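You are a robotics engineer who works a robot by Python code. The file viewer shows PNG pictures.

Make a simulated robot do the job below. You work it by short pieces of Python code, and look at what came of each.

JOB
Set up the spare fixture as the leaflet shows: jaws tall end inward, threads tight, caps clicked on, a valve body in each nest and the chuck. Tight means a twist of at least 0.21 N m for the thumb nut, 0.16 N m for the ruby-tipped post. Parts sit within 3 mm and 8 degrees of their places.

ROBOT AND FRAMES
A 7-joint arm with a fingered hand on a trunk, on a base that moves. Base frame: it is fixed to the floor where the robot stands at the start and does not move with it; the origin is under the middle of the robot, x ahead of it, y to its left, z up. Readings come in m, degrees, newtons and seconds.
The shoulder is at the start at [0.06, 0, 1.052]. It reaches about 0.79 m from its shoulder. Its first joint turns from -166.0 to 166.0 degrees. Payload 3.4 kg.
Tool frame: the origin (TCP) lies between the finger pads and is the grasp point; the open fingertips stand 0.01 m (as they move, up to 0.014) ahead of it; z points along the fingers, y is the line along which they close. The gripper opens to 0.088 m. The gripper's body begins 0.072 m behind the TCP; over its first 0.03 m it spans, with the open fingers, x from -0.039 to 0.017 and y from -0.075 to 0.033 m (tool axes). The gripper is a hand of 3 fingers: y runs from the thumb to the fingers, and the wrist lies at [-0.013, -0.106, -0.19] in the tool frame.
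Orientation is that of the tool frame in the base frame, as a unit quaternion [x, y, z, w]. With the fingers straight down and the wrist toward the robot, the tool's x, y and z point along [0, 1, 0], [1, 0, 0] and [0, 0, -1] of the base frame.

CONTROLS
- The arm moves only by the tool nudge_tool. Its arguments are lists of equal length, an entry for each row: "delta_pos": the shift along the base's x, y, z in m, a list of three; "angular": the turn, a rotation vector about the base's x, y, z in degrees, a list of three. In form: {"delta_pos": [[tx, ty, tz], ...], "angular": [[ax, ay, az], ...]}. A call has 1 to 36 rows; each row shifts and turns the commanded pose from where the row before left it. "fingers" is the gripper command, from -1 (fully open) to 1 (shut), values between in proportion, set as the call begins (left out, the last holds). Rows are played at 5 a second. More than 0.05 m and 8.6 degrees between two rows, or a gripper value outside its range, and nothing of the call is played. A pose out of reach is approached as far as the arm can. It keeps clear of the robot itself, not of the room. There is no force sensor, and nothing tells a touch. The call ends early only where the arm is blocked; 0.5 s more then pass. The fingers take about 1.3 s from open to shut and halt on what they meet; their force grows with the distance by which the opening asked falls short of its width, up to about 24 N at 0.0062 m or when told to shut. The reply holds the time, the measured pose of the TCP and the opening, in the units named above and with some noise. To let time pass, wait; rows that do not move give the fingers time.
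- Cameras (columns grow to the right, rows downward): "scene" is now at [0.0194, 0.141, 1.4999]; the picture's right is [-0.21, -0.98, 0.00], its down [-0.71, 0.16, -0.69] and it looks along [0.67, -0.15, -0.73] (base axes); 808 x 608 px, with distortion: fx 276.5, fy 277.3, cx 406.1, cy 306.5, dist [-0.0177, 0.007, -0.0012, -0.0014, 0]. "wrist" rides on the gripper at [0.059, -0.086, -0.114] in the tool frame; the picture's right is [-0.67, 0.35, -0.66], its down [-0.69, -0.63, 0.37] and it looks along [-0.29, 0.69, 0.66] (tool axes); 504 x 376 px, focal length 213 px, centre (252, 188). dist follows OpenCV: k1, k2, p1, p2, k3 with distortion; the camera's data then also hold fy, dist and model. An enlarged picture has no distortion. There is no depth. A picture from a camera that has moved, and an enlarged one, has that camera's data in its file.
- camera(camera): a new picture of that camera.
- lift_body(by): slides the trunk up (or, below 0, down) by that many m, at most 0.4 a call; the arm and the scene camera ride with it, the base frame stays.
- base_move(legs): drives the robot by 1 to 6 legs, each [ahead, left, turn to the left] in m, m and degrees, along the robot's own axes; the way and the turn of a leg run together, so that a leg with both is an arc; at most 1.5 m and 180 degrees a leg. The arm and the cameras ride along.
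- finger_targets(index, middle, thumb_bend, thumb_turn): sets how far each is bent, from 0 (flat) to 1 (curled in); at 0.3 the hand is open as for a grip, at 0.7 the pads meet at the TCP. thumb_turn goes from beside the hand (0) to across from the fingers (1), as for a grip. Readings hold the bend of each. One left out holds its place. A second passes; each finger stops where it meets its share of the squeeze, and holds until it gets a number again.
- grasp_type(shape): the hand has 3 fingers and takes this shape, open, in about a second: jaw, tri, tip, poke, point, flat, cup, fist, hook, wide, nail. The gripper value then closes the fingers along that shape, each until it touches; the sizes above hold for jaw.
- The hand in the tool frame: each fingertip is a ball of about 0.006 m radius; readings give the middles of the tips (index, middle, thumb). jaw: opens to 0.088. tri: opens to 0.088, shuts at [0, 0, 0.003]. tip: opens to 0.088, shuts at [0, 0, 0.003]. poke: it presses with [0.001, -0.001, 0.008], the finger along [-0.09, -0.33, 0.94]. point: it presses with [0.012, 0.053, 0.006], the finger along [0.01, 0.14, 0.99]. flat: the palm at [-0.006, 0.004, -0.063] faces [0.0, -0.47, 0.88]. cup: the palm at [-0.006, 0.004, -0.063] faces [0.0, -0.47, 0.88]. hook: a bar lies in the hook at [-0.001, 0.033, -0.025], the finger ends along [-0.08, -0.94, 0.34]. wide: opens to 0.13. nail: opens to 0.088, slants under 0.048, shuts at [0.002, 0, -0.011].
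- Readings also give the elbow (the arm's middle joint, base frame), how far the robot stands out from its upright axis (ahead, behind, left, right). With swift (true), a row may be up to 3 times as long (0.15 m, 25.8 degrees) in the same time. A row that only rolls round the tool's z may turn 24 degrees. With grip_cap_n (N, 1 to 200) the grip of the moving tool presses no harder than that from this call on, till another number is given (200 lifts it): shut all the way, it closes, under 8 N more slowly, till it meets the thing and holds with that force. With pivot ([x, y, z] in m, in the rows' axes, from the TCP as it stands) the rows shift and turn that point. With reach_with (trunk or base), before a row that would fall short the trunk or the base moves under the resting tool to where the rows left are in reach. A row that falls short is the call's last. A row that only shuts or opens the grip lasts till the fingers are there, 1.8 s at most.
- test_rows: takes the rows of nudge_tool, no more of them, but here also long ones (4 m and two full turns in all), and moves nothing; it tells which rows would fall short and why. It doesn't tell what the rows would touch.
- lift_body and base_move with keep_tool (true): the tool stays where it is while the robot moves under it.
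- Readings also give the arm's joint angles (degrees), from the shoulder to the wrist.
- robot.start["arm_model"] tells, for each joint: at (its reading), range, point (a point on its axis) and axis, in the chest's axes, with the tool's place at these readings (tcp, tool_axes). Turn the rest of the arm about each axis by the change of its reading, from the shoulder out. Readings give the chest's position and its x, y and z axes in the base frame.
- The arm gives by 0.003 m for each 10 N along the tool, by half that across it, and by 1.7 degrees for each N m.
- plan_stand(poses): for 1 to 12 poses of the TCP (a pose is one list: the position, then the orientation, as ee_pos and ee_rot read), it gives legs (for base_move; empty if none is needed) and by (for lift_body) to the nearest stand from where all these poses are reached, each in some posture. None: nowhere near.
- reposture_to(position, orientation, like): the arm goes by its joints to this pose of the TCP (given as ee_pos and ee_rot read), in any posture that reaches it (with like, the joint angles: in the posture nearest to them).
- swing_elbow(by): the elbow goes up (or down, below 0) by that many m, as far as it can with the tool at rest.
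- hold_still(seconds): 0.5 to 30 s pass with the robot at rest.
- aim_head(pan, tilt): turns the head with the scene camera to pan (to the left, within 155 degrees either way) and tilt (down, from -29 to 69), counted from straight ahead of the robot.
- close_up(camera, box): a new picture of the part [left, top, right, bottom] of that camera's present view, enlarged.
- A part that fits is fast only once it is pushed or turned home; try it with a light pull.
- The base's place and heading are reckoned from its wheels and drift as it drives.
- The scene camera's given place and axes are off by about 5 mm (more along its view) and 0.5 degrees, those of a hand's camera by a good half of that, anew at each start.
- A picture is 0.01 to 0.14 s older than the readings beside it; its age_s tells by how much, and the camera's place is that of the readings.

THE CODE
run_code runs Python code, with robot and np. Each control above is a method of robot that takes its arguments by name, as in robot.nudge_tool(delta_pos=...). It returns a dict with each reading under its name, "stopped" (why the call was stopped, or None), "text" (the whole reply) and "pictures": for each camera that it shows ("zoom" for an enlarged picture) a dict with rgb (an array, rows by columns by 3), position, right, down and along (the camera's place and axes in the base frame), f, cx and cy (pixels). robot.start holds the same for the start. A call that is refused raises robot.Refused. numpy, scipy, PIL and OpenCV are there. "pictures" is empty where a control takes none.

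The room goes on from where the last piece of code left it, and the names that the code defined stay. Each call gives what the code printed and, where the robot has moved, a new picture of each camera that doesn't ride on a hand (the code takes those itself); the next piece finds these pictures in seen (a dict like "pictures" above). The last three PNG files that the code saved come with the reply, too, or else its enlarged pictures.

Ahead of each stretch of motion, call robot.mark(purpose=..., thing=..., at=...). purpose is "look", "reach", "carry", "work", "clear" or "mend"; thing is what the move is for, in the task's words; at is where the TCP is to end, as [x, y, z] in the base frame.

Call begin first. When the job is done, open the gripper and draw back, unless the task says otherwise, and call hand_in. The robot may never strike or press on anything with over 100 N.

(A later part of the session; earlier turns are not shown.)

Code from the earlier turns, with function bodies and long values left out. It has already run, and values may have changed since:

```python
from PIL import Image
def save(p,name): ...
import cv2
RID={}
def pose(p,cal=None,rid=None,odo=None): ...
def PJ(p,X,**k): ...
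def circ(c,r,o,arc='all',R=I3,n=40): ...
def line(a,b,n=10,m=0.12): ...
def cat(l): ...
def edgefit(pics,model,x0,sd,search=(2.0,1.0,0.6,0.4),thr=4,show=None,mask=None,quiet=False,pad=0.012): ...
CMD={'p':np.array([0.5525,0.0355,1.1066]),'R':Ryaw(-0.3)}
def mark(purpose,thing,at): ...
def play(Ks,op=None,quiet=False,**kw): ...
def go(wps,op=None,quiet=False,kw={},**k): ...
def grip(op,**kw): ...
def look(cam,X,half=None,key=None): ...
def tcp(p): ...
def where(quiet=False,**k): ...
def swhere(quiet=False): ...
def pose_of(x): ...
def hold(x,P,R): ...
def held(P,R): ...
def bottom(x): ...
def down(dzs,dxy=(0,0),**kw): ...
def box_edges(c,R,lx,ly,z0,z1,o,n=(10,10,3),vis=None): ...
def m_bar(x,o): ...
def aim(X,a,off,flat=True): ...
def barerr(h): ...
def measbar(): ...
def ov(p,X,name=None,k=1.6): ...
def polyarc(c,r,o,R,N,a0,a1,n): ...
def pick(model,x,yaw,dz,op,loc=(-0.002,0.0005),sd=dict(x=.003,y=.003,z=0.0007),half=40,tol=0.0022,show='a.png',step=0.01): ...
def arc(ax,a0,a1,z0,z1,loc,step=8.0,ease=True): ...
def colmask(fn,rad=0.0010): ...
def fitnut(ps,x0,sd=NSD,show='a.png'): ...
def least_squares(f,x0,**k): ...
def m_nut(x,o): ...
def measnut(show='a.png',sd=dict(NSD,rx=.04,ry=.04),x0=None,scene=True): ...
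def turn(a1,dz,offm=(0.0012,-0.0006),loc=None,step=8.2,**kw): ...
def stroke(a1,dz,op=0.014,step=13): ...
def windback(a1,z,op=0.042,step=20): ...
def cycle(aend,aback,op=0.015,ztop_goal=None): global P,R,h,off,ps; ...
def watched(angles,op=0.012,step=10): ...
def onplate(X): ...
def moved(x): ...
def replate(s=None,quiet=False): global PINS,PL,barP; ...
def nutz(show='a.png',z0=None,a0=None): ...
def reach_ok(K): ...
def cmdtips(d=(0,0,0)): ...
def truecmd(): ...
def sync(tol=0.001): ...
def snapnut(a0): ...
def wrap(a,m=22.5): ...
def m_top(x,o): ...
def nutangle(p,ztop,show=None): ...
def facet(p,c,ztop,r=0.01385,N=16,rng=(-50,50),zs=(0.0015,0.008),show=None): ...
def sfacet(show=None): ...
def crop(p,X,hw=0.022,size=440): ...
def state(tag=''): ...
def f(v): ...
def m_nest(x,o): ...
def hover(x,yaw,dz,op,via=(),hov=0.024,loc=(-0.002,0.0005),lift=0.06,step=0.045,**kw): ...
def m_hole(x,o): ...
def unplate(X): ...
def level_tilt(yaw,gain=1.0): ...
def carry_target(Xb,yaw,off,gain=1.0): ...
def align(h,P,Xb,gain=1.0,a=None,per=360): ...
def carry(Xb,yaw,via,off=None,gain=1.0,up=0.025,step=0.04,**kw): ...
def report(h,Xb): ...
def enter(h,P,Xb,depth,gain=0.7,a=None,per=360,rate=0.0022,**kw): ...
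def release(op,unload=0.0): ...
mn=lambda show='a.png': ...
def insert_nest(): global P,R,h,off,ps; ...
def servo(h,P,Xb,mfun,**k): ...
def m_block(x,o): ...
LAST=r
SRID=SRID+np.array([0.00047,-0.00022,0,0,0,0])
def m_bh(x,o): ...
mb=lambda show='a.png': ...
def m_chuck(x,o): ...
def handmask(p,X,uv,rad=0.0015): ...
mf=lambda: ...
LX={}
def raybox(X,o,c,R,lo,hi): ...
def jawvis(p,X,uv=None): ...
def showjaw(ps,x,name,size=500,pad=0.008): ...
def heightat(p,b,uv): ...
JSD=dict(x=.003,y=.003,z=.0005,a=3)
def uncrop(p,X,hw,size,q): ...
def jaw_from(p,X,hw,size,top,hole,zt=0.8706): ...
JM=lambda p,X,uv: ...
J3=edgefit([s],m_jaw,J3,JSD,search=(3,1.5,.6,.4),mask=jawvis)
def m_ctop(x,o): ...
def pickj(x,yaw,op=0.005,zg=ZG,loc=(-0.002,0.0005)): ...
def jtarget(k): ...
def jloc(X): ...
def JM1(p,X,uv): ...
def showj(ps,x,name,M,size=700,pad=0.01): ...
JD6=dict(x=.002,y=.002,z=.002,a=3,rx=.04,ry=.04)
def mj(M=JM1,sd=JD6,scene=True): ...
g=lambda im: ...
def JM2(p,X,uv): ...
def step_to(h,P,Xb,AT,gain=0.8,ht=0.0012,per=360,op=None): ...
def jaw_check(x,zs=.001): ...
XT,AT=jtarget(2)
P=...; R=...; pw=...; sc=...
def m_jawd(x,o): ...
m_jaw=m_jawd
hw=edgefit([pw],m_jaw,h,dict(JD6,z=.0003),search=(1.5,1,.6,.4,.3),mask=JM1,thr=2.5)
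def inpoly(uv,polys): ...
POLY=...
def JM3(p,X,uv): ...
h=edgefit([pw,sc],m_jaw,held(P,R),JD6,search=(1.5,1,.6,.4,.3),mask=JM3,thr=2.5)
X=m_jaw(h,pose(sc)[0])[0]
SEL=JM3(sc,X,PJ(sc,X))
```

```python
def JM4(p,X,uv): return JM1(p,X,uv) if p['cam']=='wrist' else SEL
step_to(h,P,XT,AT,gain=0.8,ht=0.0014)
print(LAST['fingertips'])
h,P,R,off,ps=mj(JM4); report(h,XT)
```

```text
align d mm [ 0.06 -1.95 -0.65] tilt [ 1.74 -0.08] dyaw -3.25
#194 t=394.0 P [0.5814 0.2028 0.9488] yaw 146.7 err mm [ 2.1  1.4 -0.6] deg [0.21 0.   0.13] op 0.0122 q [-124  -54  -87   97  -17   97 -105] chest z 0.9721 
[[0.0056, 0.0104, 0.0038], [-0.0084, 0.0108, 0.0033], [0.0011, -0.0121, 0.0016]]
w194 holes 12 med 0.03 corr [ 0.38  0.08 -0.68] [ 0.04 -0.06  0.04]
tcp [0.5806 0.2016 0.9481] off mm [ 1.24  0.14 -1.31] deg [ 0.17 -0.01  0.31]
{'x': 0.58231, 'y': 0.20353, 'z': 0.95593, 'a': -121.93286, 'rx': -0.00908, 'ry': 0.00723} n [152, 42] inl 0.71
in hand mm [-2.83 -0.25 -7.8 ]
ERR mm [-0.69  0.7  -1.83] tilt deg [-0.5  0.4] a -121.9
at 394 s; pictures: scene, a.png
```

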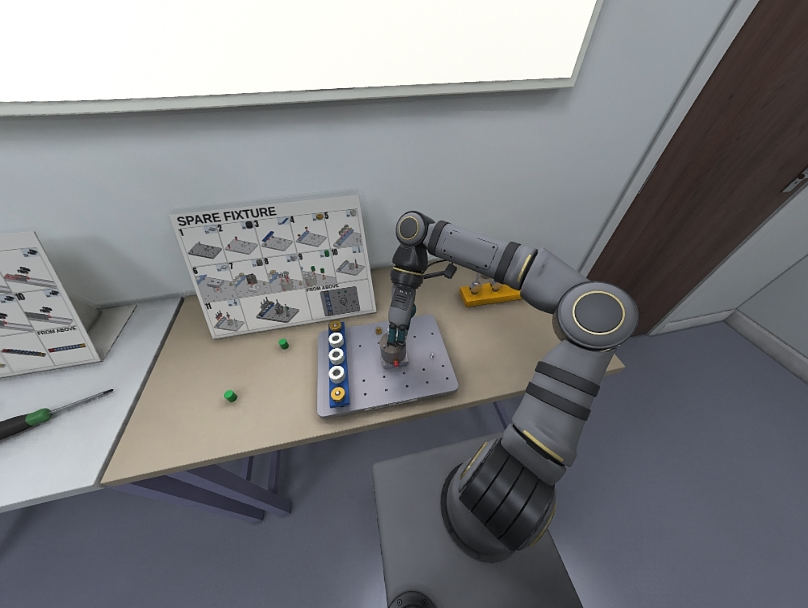

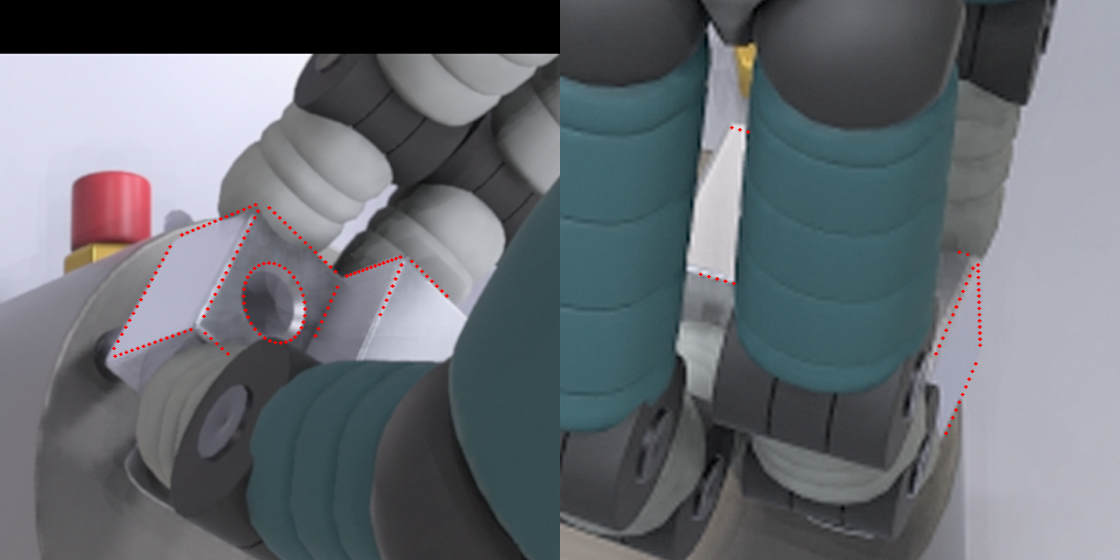

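```python
CMD['yaw']+=0.6
down([0.0005,0.0018,0.0038,0.006],dxy=(-0.0005,0.00045))
h,P,R,off,ps=mj(JM4); report(h,XT); print(LAST['fingertips'])
```

```text
#195 t=395.2 P [0.5791 0.2024 0.9431] yaw 147.2 err mm [ 0.3  0.6 -0.3] deg [0.21 0.01 0.  ] op 0.0122 q [-124  -54  -88   98  -17   96 -105] chest z 0.9721 
w195 holes 12 med 0.02 corr [ 1.26 -0.4  -0.76] [-0.01  0.04 -0.04]
tcp [0.5799 0.2023 0.9425] off mm [ 1.09  0.46 -0.88] deg [0.24 0.01 0.05]
{'x': 0.58176, 'y': 0.20427, 'z': 0.95046, 'a': -121.72199, 'rx': -0.0137, 'ry': 0.01633} n [153, 46] inl 0.71
in hand mm [-2.87 -0.36 -7.9 ]
ERR mm [0.05 0.06 3.64] tilt deg [-0.8  0.9] a -121.7
[[0.0056, 0.0104, 0.0038], [-0.0084, 0.0108, 0.0033], [0.0011, -0.0121, 0.0016]]
at 395 s; pictures: scene, a.png
```

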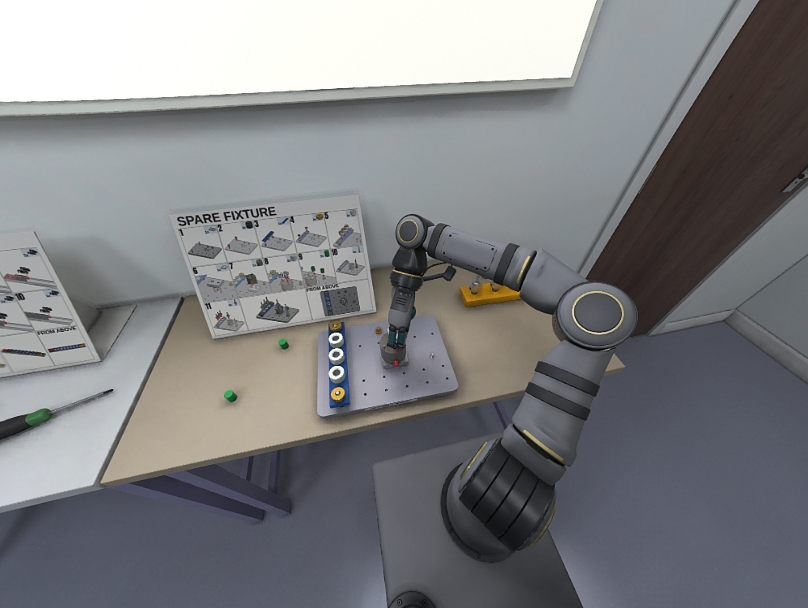

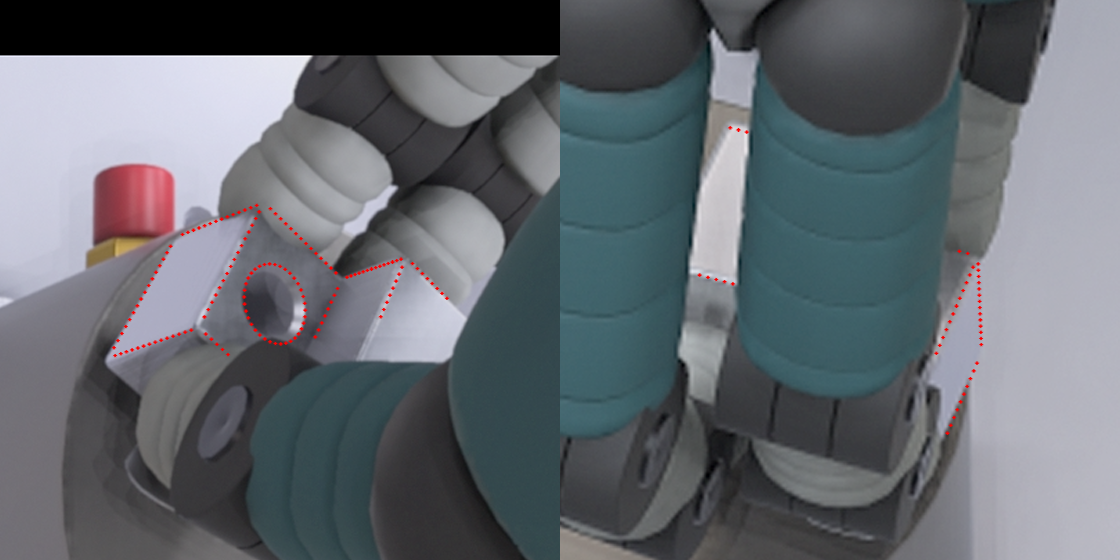

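```python
mark('work','jaw',[XT[0],XT[1],0.936])
down([0.003,0.006,0.0078])
h,P,R,off,ps=mj(JM4); report(h,[XT[0],XT[1],0.9235]); print(LAST['fingertips'])
s=look('scene',[0.514,-0.202,0.86],half=14); RID[s['rid']]=SRID.copy(); J3=edgefit([s],m_jaw,J3,dict(JSD,z=0),search=(3,1.5,.6,.4),mask=jawvis); showjaw([s],J3,'b.png')
```

```text
#196 t=396.2 P [0.5803 0.2022 0.9367] yaw 147.2 err mm [1.5 0.3 1.1] deg [ 0.28 -0.08  0.  ] op 0.0106 q [-124  -54  -88   99  -18   95 -106] chest z 0.9722 
w196 holes 11 med 0.03 corr [ 1.05 -0.51 -1.4 ] [ 0.01  0.07 -0.04]
tcp [0.58   0.2022 0.9363] off mm [1.19 0.32 0.73] deg [ 0.25 -0.08  0.  ]
{'x': 0.58185, 'y': 0.2044, 'z': 0.94467, 'a': -120.42482, 'rx': -0.02247, 'ry': 0.00673} n [151, 46] inl 0.68
in hand mm [-3.1  -0.21 -8.29]
ERR mm [-0.24  0.12 -0.48] tilt deg [-1.3  0.4] a -120.4
[[0.0055, 0.0101, 0.0028], [-0.0084, 0.0108, 0.0033], [-0.0001, -0.0127, 0.001]]
{'x': 0.51535, 'y': -0.20353, 'a': 41.90224} n [14] inl 1.00
at 396 s; pictures: scene, a.png, b.png
```

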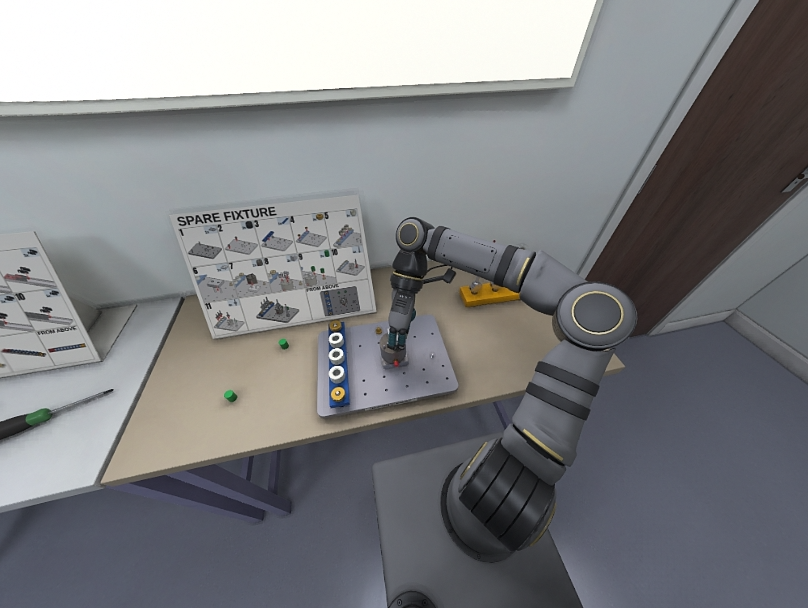

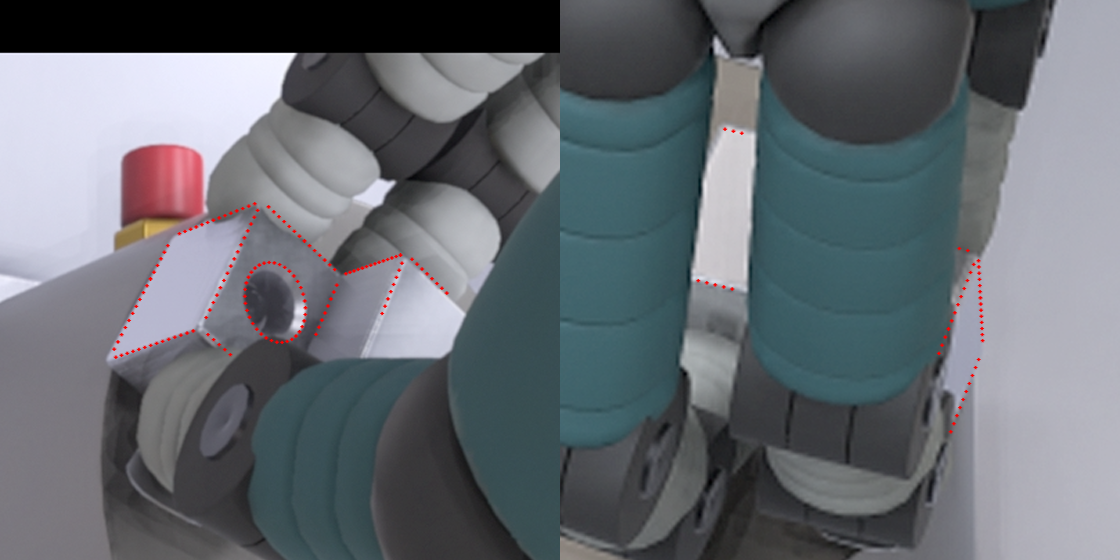

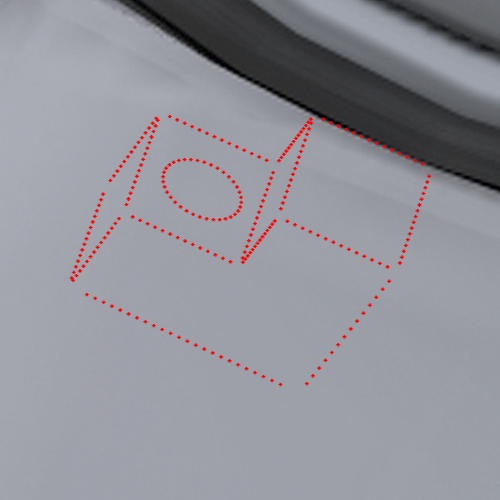

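```python
J3.update(x=0.5137,y=-0.2018,a=59.3,z=0.8707)
mark('clear','jaw',[0.579,0.202,0.968])
release(0.032,unload=0.001)
mark('reach','jaw',[J3['x'],J3['y'],0.862])
p0=CMD['p'].copy()
tg=hover(J3,J3['a']-90,0.862-J3['z'],None,via=[(p0+[0,0,0.034],CMD['yaw'],CMD['tilt']),([0.555,0.02,0.975],66,np.zeros(2))],hov=0.024,loc=(-0.0012,0.0003),lift=0.06)
if tg is not None:
    P,R,off=where(); pw=look('wrist',[J3['x'],J3['y'],0.86],half=36)
    J3b=edgefit([pw],m_jaw,J3,dict(JSD,z=.0002),search=(3,2,1,.5),mask=JM)
    showjaw([pw],J3b,'a.png',pad=0.02)
    s=look('scene',[0.59,0.22,0.90],half=35); save(s,'c.png')
```

```text
#197 t=397.1 P [0.5809 0.2035 0.9368] yaw 147.2 err mm [2.1 1.6 0.2] deg [0.3  0.09 0.01] op 0.0216 q [-124  -55  -88   98  -18   95 -106] chest z 0.9721 
#198 t=402.9 P [ 0.5137 -0.1985  0.8861] yaw -30.3 err mm [0.7 1.1 0.4] deg [-0.21 -0.47  0.44] op 0.0317 q [-32 -16 -90 126   9  22 -40] chest z 0.9722 
synced by [ 0.1  0.3 -1. ]
no holes w198
tcp [ 0.5122 -0.1992  0.8853] off mm [-0.95  0.11  0.65] deg [-0.14 -0.48  0.44]
{'x': 0.51316, 'y': -0.20273, 'z': 0.86867, 'a': 59.93396} n [234] inl 0.62
at 403 s; pictures: scene, a.png, c.png
```

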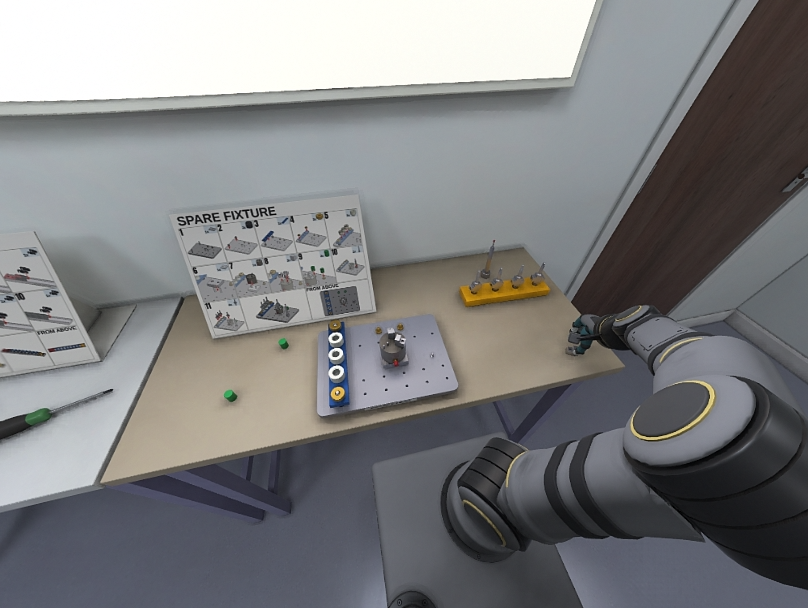

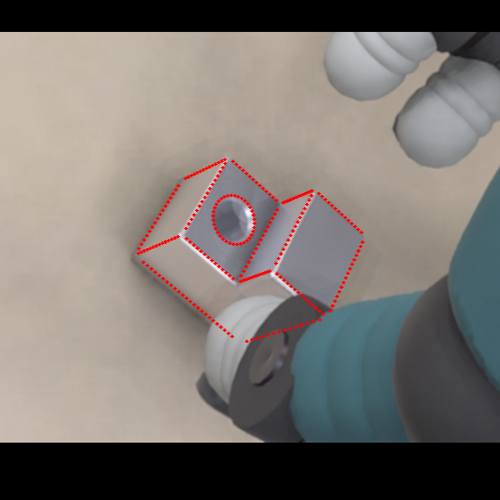

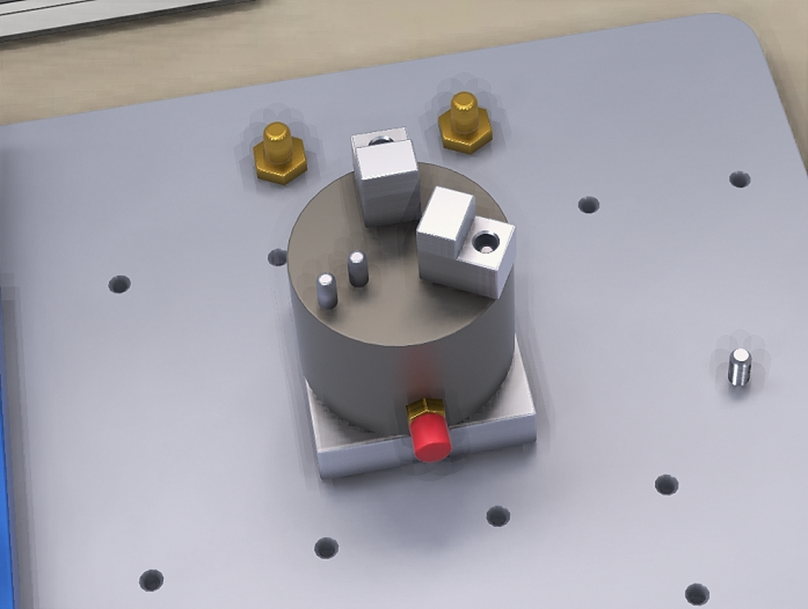

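```python
go([(np.array([CMD['p'][0]+0.0005,CMD['p'][1]-0.0006,0.8618]),-30.6)],step=0.01)
x2,l=jaw_check(dict(J3,a=59.6),zs=.0003)
l=l+np.array([0.059,-0.086,-0.105])/0.105*(l[2]+0.0098); print('at nominal depth',l*1e3)
if -0.0024<l[0]<0.0004 and abs(l[1])<0.0025:
    grip(0.0098); print(LAST['fingertips'])
    P,R,off=where(True); p=look('wrist',P,half=31.5); sc=look('scene',P,half=12); RID[sc['rid']]=SRID.copy()
    h=edgefit([p],m_jaw,x2,dict(JSD,z=.0002,rx=.02,ry=.02),search=(3,2,1,.5),mask=JM1); hold(h,P,R); showj([p,sc],h,'b.png',JM1)
```

```text
#199 t=404.2 P [ 0.5148 -0.1996  0.8615] yaw -30.3 err mm [ 1.1  0.3 -0.3] deg [-0.21 -0.47  0.34] op 0.0317 q [ -42  -18 -100  127    7   17  -40] chest z 0.9722 
no holes w199
tcp [ 0.5145 -0.2007  0.8608] off mm [ 0.82 -0.81 -1.02] deg [-0.32 -0.44  0.41]
{'x': 0.51404, 'y': -0.20179, 'z': 0.87057, 'a': 59.475} n [222] inl 0.61
loc [-1.1236  0.2656 -9.7863]
at nominal depth [-1.1159  0.2544 -9.8   ]
#200 t=405.8 P [ 0.5147 -0.1997  0.8617] yaw -30.3 err mm [ 1.1  0.2 -0.1] deg [-0.21 -0.47  0.34] op 0.0111 q [ -42  -18 -100  127    7   18  -40] chest z 0.9722 
[[0.0057, 0.01, 0.0027], [-0.0089, 0.0112, 0.0035], [0.0005, -0.0108, 0.0016]]
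{'x': 0.51397, 'y': -0.20226, 'z': 0.87057, 'a': 63.58079} n [153] inl 0.63
in hand mm [-1.47  0.48 -9.65]
at 406 s; pictures: scene, a.png, b.png
```

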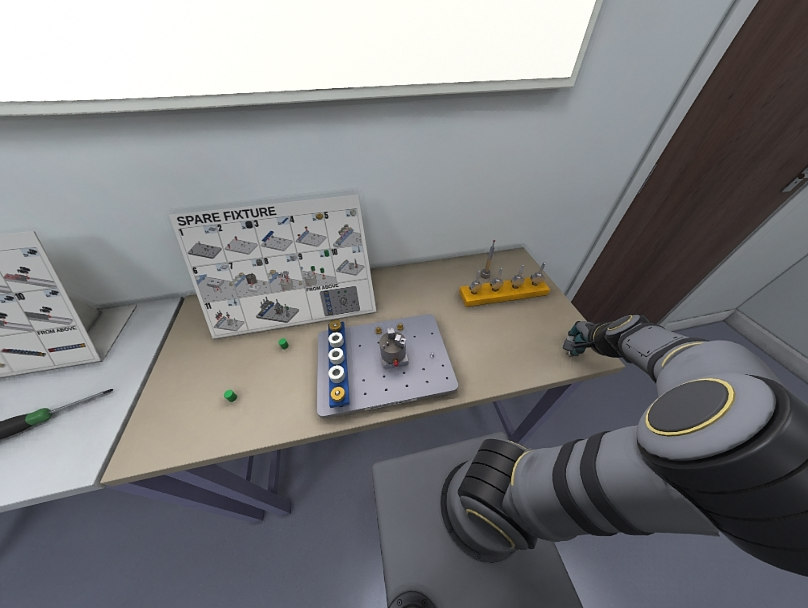

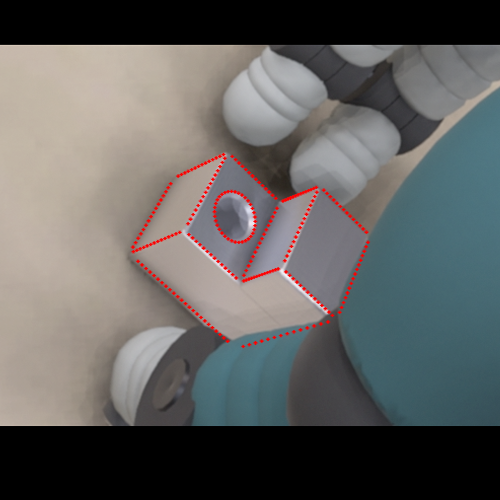

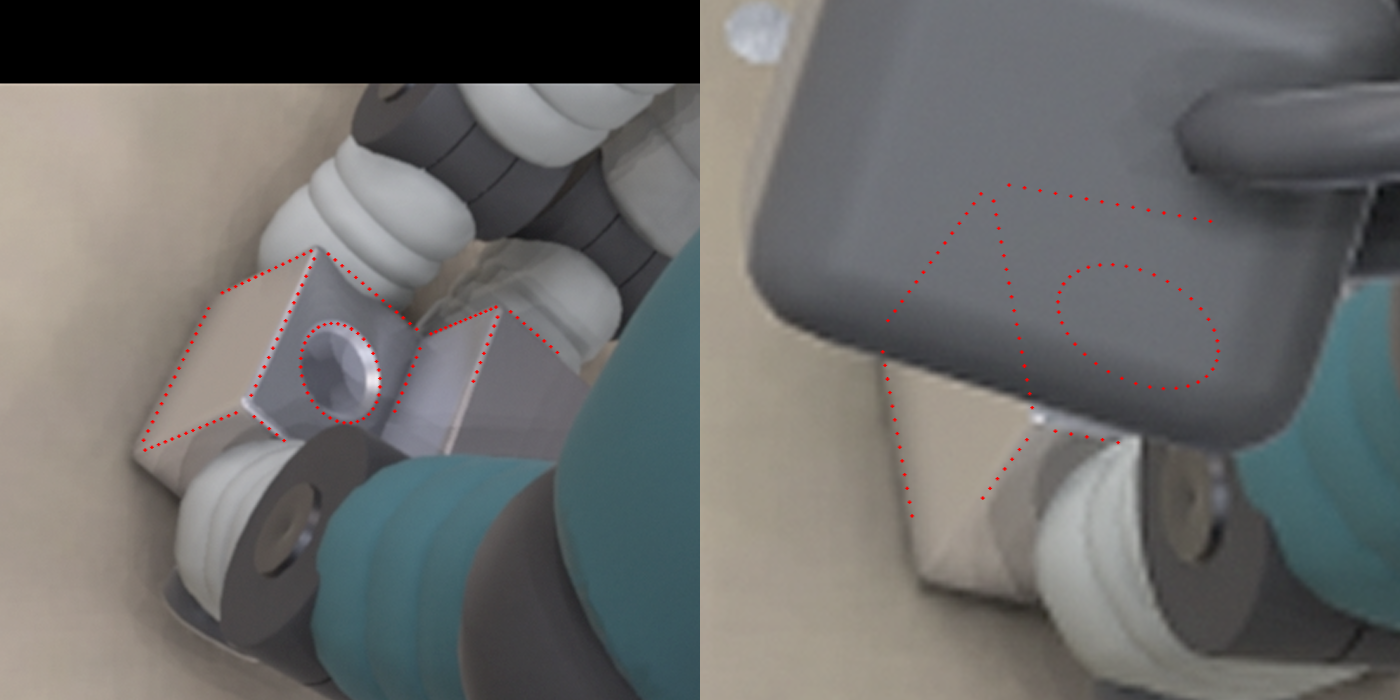

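```python
h=dict(h,rx=0,ry=0); hold(h,P,R)
XT,AT=jtarget(1); yawT=CMD['yaw']+wrap(AT-63.0,360); print(XT,AT,yawT)
mark('carry','jaw',[XT[0],XT[1],0.935])
p0=CMD['p'].copy()
tg=carry(XT+[0,0,0.005],yawT,[(p0+[0.002,0.008,0.04],CMD['yaw']+1),([0.545,0.09,0.966],5),([0.562,0.225,0.968],23)],gain=0,up=0.012,step=0.045)
if tg is not None:
    print(LAST['fingertips'])
    P,R,off=where(); swhere()
    pw=look('wrist',P,half=31.5); sc=look('scene',P,half=14); 
    h=held(P,R); showjaw([pw,sc],h,'a.png',pad=.014,size=700)
```

```text
in hand mm [-1.47  0.48 -9.65]
[0.582  0.2361 0.9334] 119.05 25.45000000000001
#201 t=410.5 P [0.5812 0.2383 0.9506] yaw 25.6 err mm [ 1.1 -0.1  1.5] deg [-0.03 -0.36  0.13] op 0.0101 q [-76 -40 -45 137 -46  42  30] chest z 0.9737 
synced by [-0.4  0.2  1.1]
[[0.0055, 0.0103, 0.0042], [-0.0105, 0.0111, 0.0032], [0.0, -0.0127, 0.0024]]
w201 holes 8 med 0.03 corr [-0.15 -0.82 -1.  ] [-0.04  0.09  0.04]
tcp [0.581  0.2369 0.9506] off mm [ 1.29 -1.65  0.42] deg [-0.02 -0.17  0.32]
s201 holes 13 med 0.02 corr [ 0.51 -0.36  0.29] [0.02 0.04 0.01]
at 410 s; pictures: scene, a.png
```

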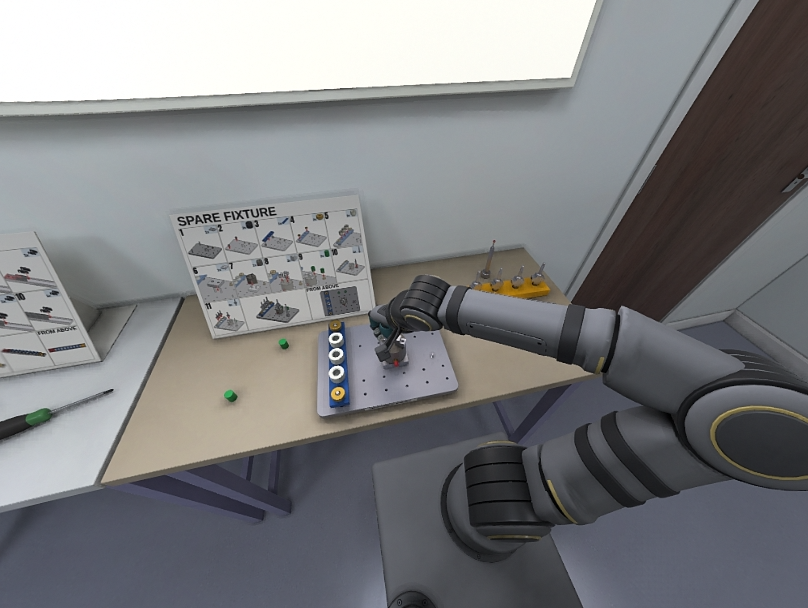

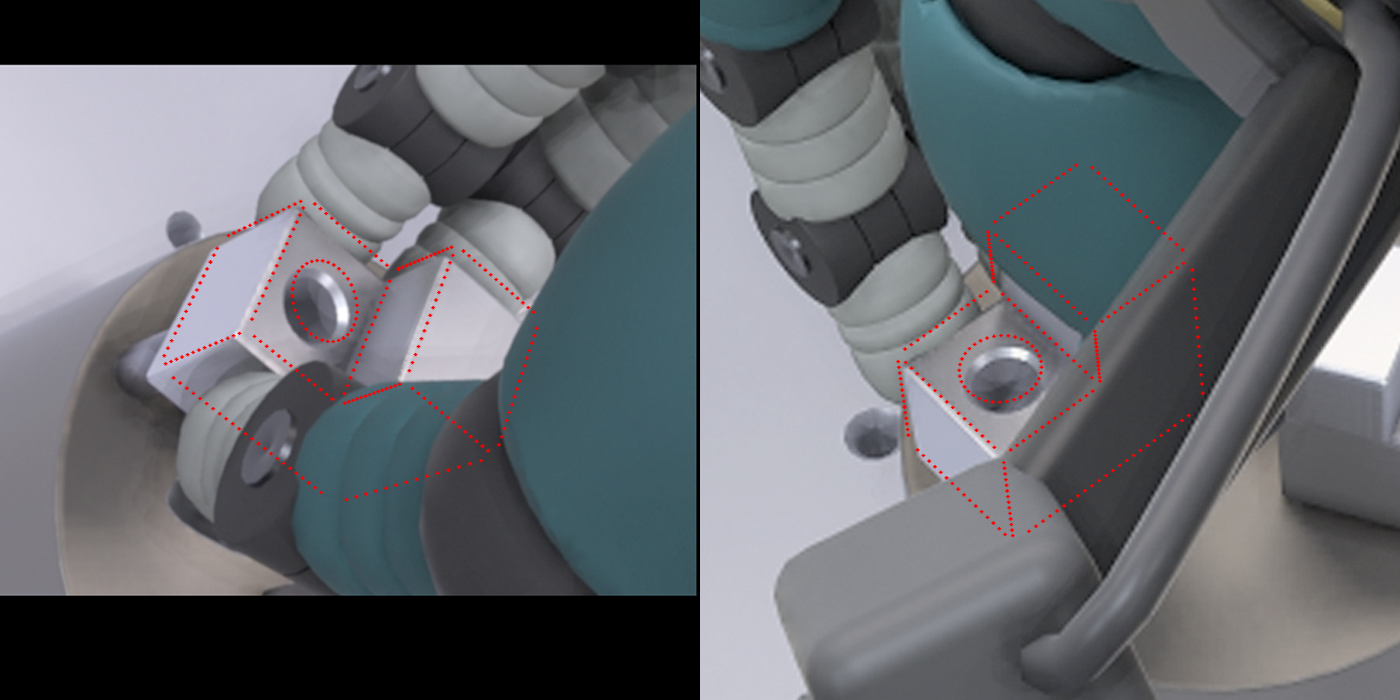

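```python
def JM5(p,X,uv):
    l=jloc(X); x,y,z=l.T; hs=LX['x']['hs']*1e3; hole=(np.hypot(x-5.05,y)<3.7)&(abs(z-hs)<.2)
    if p['cam']=='wrist': k=(x>10.2)|hole|((y<0)&(x>-7))|((x>7.5)&(z>12))|((abs(x)<.1)&(y<5)&(z>12))
    else: k=((x>10.2)&(((y<-6.9))|((z>12)&(y<6))|((z<.1)&(y<-1))))|hole|((y<0)&(x>0.3)&(abs(z-hs)<.2))|((abs(x)<.1)&(abs(z-hs)<.2)&(y<3))
    return k&jawvis(p,X)
pw=look('wrist',P,half=31.5); sc=look('scene',P,half=12)
h=edgefit([pw,sc],m_jaw,held(P,R),dict(JD6,z=.0004),search=(1.5,1,.6,.4,.3),mask=JM5,thr=2.5); report(h,XT); hold(h,P,R)
hs_=edgefit([pw,sc],m_jaw,h,dict(JD6,L=.0003,W=.0003,h=.0003,hs=.0003,Lt=.0003,rh=.0002),search=(.6,.4,.3),mask=JM5,thr=2.5); report(hs_,XT)
showj([pw,sc],h,'a.png',JM5)
```

```text
{'x': 0.58183, 'y': 0.23547, 'z': 0.9592, 'a': 118.21287, 'rx': -0.00589, 'ry': 0.04209} n [164, 95] inl 0.73
ERR mm [ 1.05  0.79 -5.12] tilt deg [-0.3  2.4] a 118.2
in hand mm [-1.66  0.09 -8.58]
{'x': 0.58101, 'y': 0.23561, 'z': 0.95966, 'a': 117.91965, 'L': 0.02063, 'W': 0.0144, 'h': 0.02059, 'hs': 0.01291, 'Lt': 0.01033, 'rh': 0.00346, 'rx': -0.01007, 'ry': 0.0403} n [163, 93] inl 0.86
ERR mm [ 1.82  0.73 -5.7 ] tilt deg [-0.6  2.3] a 117.9
at 410 s; pictures: a.png
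```

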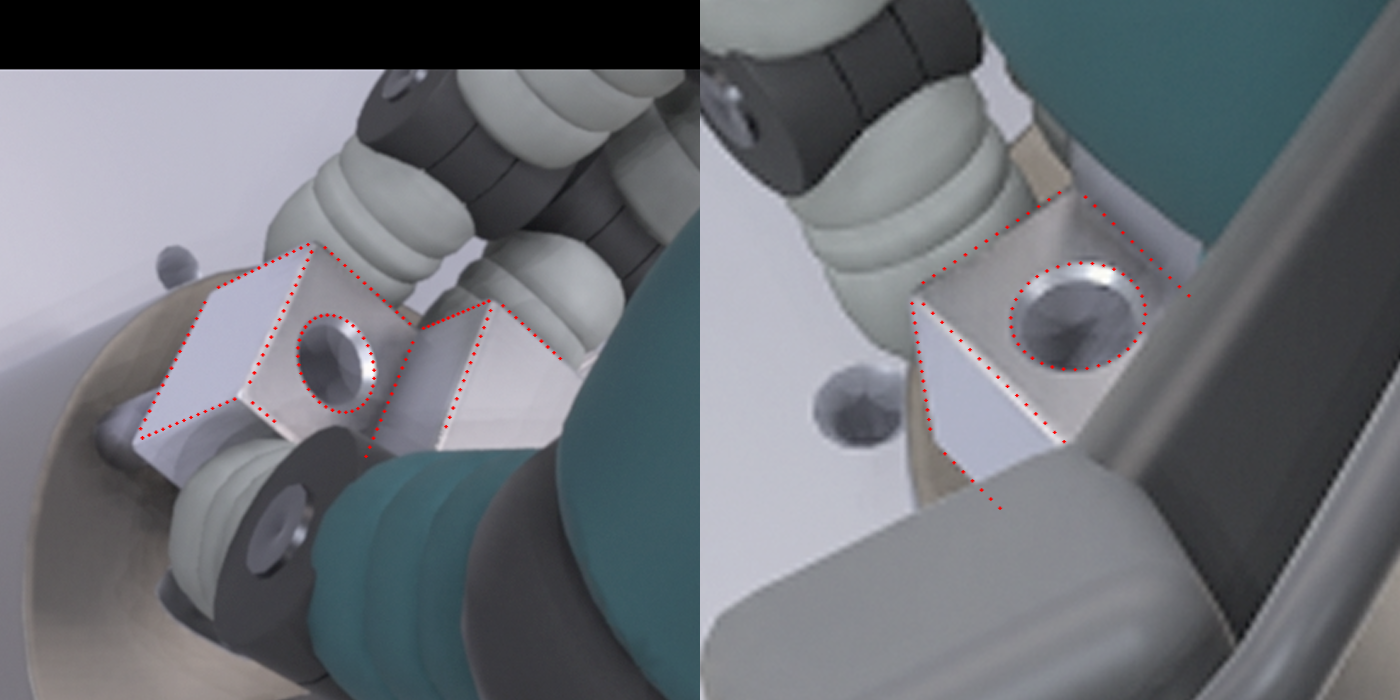

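```python
def slide_y(h,P,R,y0=-0.0002):
    """slide along the wrist ray so that the in-hand y is the usual one"""
    c=pose_of(h)[0]; o=P+R@np.array([0.059,-0.086,-0.114]); d=(o-c); k=(y0-(R.T@(c-P))[1])/(R.T@d)[1]; c=c+k*d
    return dict(h,x=c[0],y=c[1],z=c[2])
h=slide_y(h,P,R); hold(h,P,R); report(h,XT)
step_to(h,P,XT,AT,gain=0.8,ht=0.0015)
print(LAST['fingertips'])
h,P,R,off,ps=mj(JM5,sd=dict(JD6,z=.0004)); report(h,XT); h=slide_y(h,P,R); report(h,XT)
```

```text
in hand mm [-1.46 -0.2  -8.94]
ERR mm [ 1.4   0.74 -5.48] tilt deg [-0.3  2.4] a 118.2
align d mm [ 0.98  0.69 -3.97] tilt [ 0.27 -1.93] dyaw 0.84
#202 t=411.3 P [0.5812 0.2401 0.9466] yaw 26.6 err mm [0.5 0.8 0.4] deg [ 0.16 -0.35  0.35] op 0.0117 q [-74 -41 -44 139 -48  39  31] chest z 0.9737 
[[0.0046, 0.0099, 0.0027], [-0.009, 0.0111, 0.0034], [0.0, -0.0127, 0.0024]]
w202 holes 8 med 0.02 corr [ 0.24 -1.05  0.6 ] [ 0.01  0.08 -0.1 ]
tcp [0.5817 0.2385 0.9468] off mm [ 0.95 -0.78  0.61] deg [ 0.26 -0.34  0.31]
{'x': 0.58181, 'y': 0.23664, 'z': 0.95588, 'a': 120.52287, 'rx': 0.03845, 'ry': 0.02137} n [159, 99] inl 0.74
in hand mm [-1.77 -0.36 -9.03]
ERR mm [ 0.64 -1.3  -1.8 ] tilt deg [2.2 1.2] a 120.5
ERR mm [ 0.44 -1.28 -1.61] tilt deg [2.2 1.2] a 120.5
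at 411 s; pictures: scene, a.png
```

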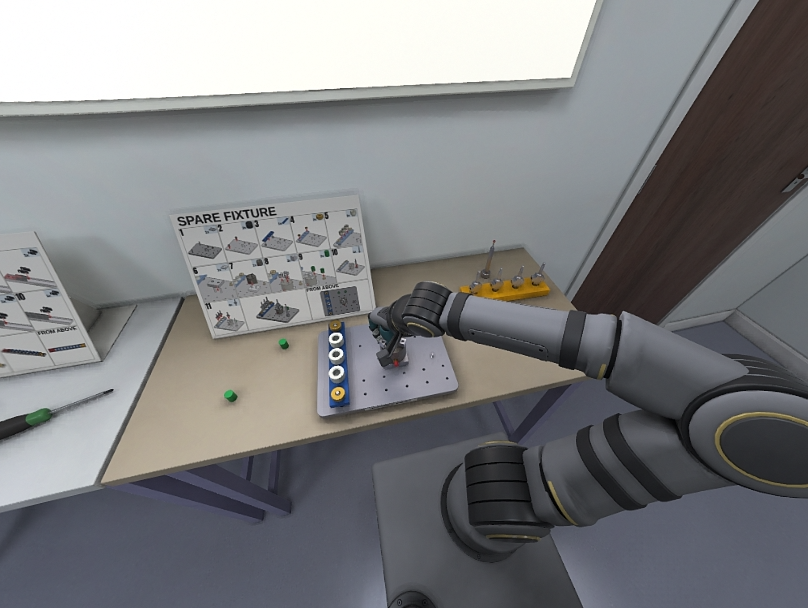

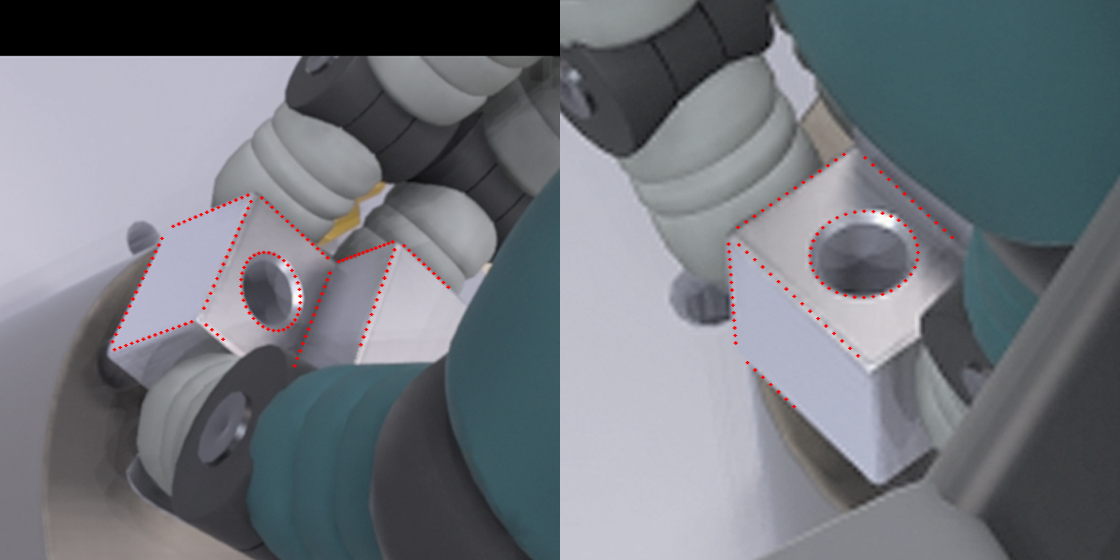

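```python
pw_old=pw
def JM6(p,X,uv):
    l=jloc(X); x,y,z=l.T; hs=LX['x']['hs']*1e3; hole=(np.hypot(x-5.05,y)<3.7)&(abs(z-hs)<.2)
    if p['cam']=='wrist': k=(x>10.2)|hole|((y<0)&(x>-7))|((x>7.5)&(z>12))|((abs(x)<.1)&(y<5)&(z>12))|((x>7)&(z<.1))
    else: k=(x>10.2)|hole|((y<0)&(x>0.3)&(abs(z-hs)<.2))|((x>7)&(y>0))
    return k&jawvis(p,X)
pw,sc=ps
for x0 in (h,dict(h,rx=0.004,ry=0.005,y=h['y']+0.0003)):
    h2=edgefit([pw,sc],m_jaw,x0,dict(JD6,z=.0004),search=(.8,.5,.3),mask=JM6,thr=1.5); report(h2,XT); print(R.T@(pose_of(h2)[0]-P)*1e3)
showj([pw,sc],h2,'a.png',JM6,size=760,pad=.004)
a_=pw_old['rgb'].astype(float).mean(2); b_=pw['rgb'].astype(float).mean(2); print(pw_old['cx'],pw['cx'],pw_old['cy'],pw['cy'])
Image.fromarray(cv2.resize(np.dstack([a_,b_,b_]).astype(np.uint8),None,fx=2,fy=2,interpolation=cv2.INTER_CUBIC)).save('b.png')
```

```text
{'x': 0.58127, 'y': 0.23661, 'z': 0.95624, 'a': 121.06569, 'rx': 0.04248, 'ry': 0.00496} n [169, 117] inl 0.69
ERR mm [ 0.84 -1.35 -2.16] tilt deg [2.4 0.3] a 121.1
[-1.5667 -0.8376 -9.4147]
{'x': 0.58128, 'y': 0.23661, 'z': 0.95623, 'a': 121.07883, 'rx': 0.04255, 'ry': 0.00533} n [169, 117] inl 0.69
ERR mm [ 0.83 -1.35 -2.15] tilt deg [2.4 0.3] a 121.1
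[-1.5729 -0.8283 -9.4076]
317.2 317.2 -54.2 -54.2
at 411 s; pictures: a.png, b.png
```

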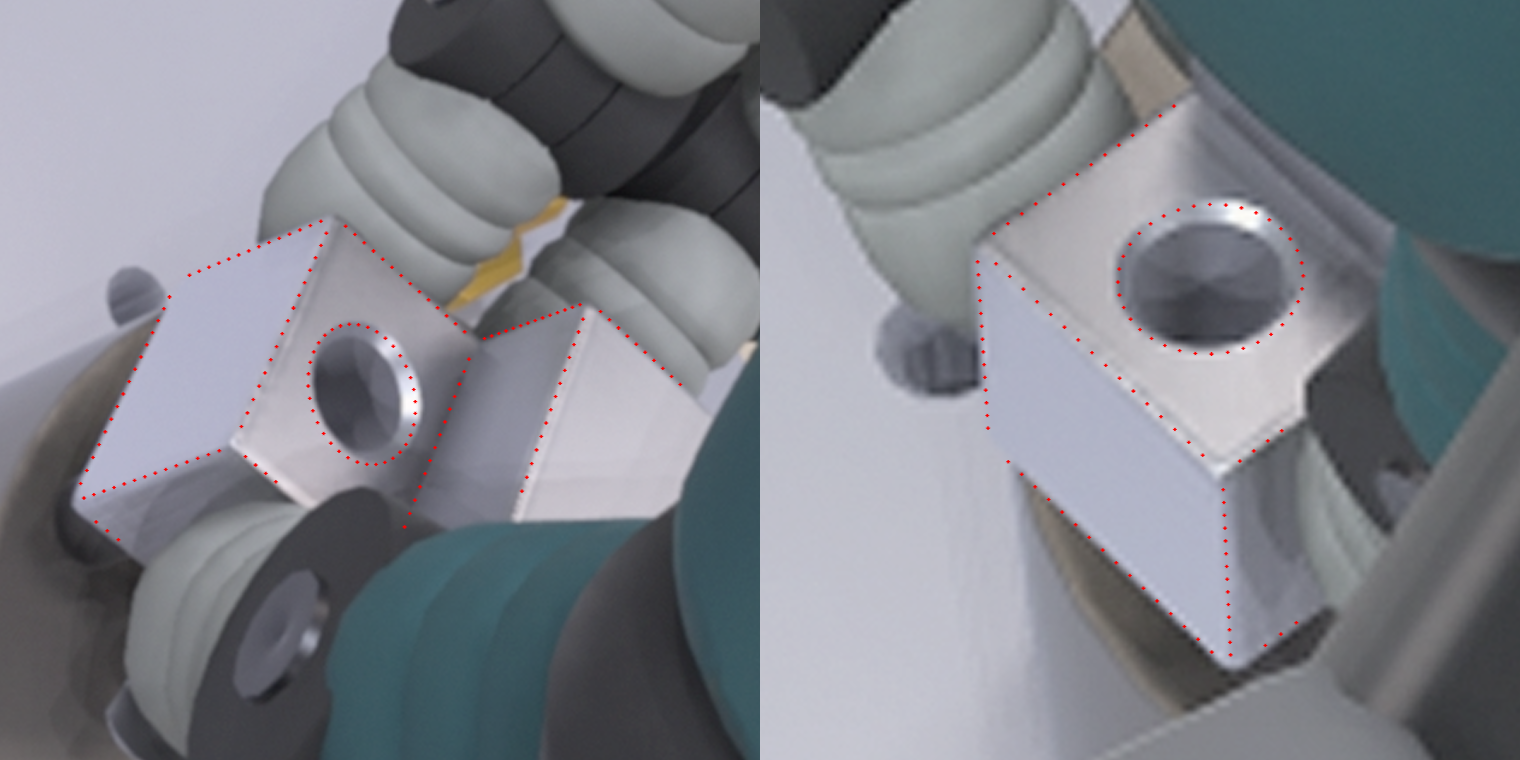

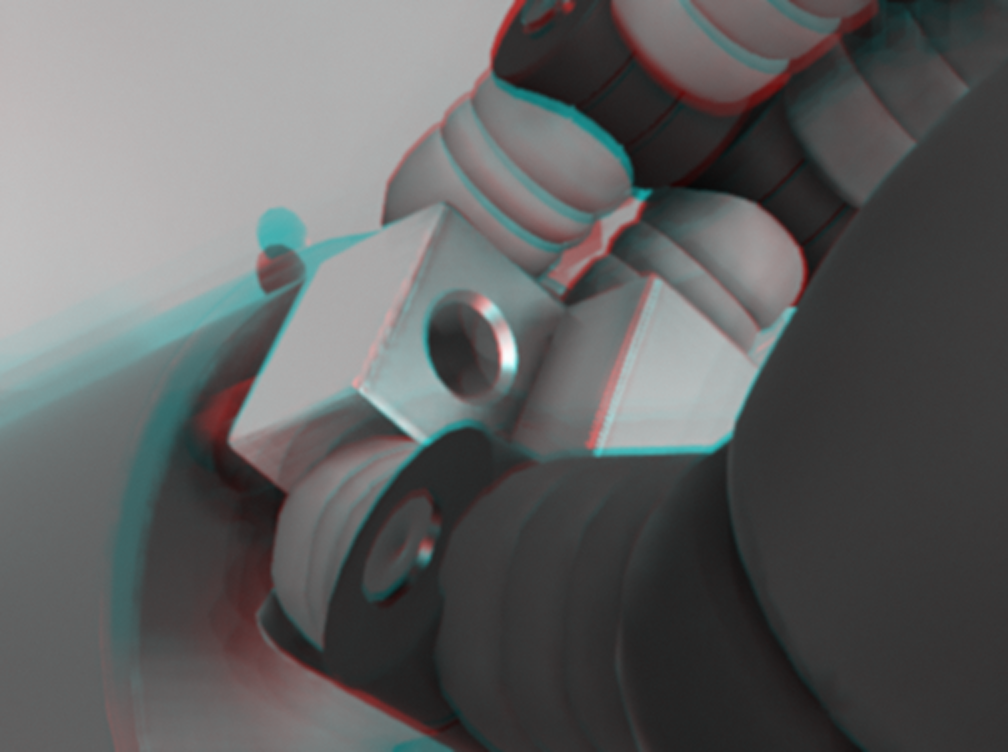

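```python
h=slide_y(h2,P,R,-0.0005); hold(h,P,R); report(h,XT)
p,y,t=align(h,P,XT+[0,0,0.0013],0.8,AT,360)
e=XT-bottom(h); p[:2]-=0.25*e[:2]
play(np.array([np.r_[p,y+0.4,t]])); print(LAST['fingertips'])
h,P,R,off,ps=mj(JM6,sd=dict(JD6,z=.0004)); report(h,XT); h=slide_y(h,P,R,-0.0005); report(h,XT)
```

```text
in hand mm [-1.81 -0.5  -9.  ]
ERR mm [ 0.42 -1.3  -1.76] tilt deg [2.4 0.3] a 121.1
align d mm [ 0.41 -0.9  -0.5 ] tilt [-1.95 -0.24] dyaw -2.03
#203 t=412.2 P [0.5819 0.2395 0.9467] yaw 25.1 err mm [0.9 0.8 1. ] deg [-0.06 -0.45  0.36] op 0.0091 q [-73 -38 -42 139 -49  40  34] chest z 0.9737 
[[0.005, 0.0096, 0.0039], [-0.009, 0.0111, 0.0034], [-0.0003, -0.015, 0.0027]]
w203 holes 9 med 0.03 corr [-0.92 -0.73  0.34] [-0.06  0.01 -0.02]
tcp [0.5825 0.2382 0.9455] off mm [ 1.5  -0.48 -0.22] deg [-0.04 -0.32  0.47]
{'x': 0.58201, 'y': 0.23711, 'z': 0.95406, 'a': 117.38743, 'rx': -0.03752, 'ry': -0.01276} n [166, 107] inl 0.65
in hand mm [-1.14 -0.71 -8.53]
ERR mm [-0.27 -0.2   0.02] tilt deg [-2.1 -0.7] a 117.4
ERR mm [-0.54 -0.15  0.27] tilt deg [-2.1 -0.7] a 117.4
at 412 s; pictures: scene, a.png
```

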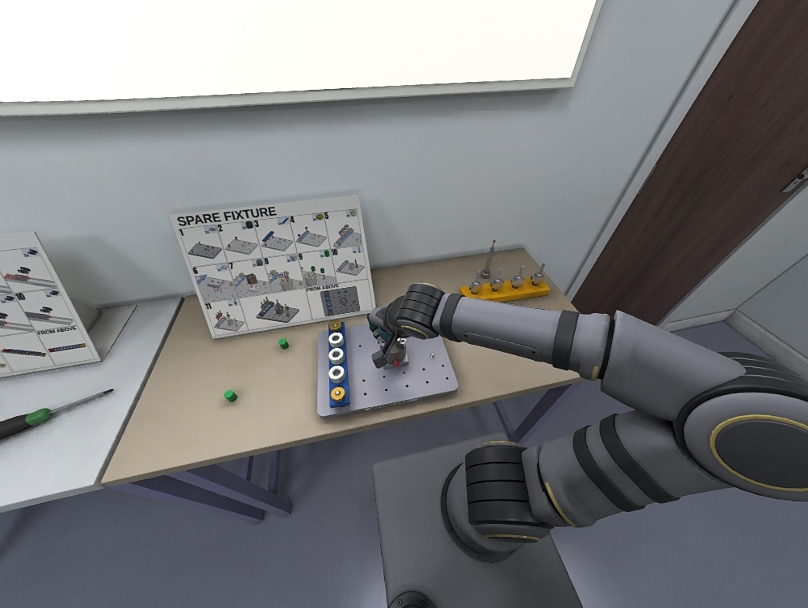

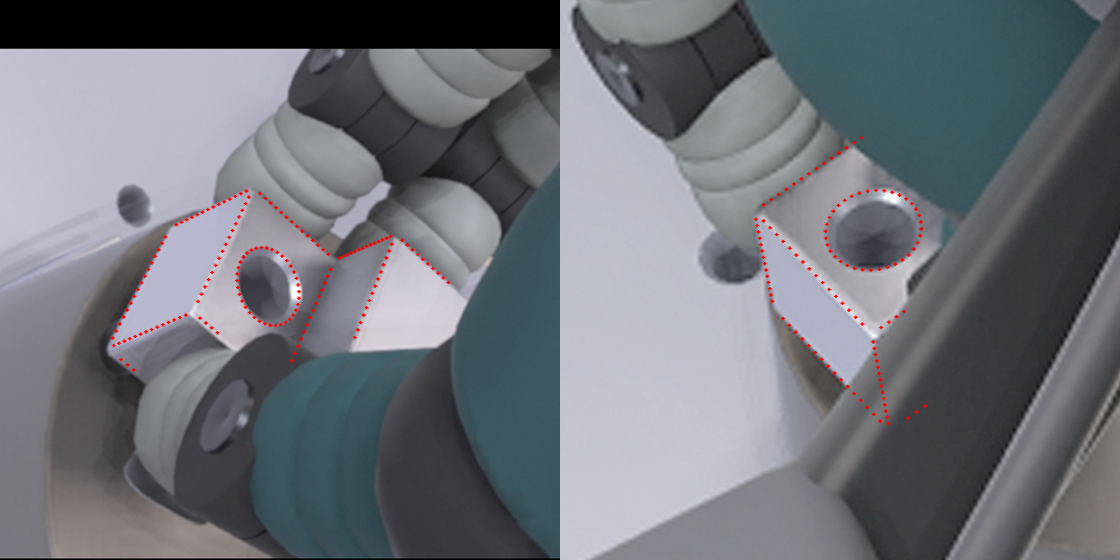

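```python
CMD['tilt']=CMD['tilt']+np.array([0.9,0.3]); CMD['yaw']+=0.6
down([0.001,0.0026,0.0046],dxy=(-0.0003,-0.0002))
h,P,R,off,ps=mj(JM6,sd=dict(JD6,z=.0006)); report(h,XT); print(LAST['fingertips'])
```

```text
#204 t=413.4 P [0.5806 0.2383 0.9402] yaw 25.7 err mm [-0.2 -0.2 -0.9] deg [ 0.06 -0.43  0.41] op 0.0091 q [-73 -39 -43 140 -49  38  33] chest z 0.9737 
w204 holes 9 med 0.03 corr [ 0.73 -0.91 -1.29] [-0.06  0.06 -0.06]
tcp [0.5813 0.2382 0.9409] off mm [ 0.55 -0.28 -0.26] deg [ 0.14 -0.4   0.38]
{'x': 0.58112, 'y': 0.23714, 'z': 0.94943, 'a': 118.77173, 'rx': -0.04371, 'ry': -0.01829} n [167, 116] inl 0.69
in hand mm [-1.11 -0.35 -8.55]
ERR mm [ 0.51 -0.09  4.64] tilt deg [-2.5 -1. ] a 118.8
[[0.005, 0.0096, 0.0039], [-0.009, 0.0111, 0.0034], [-0.0009, -0.0125, 0.0024]]
at 413 s; pictures: scene, a.png
```

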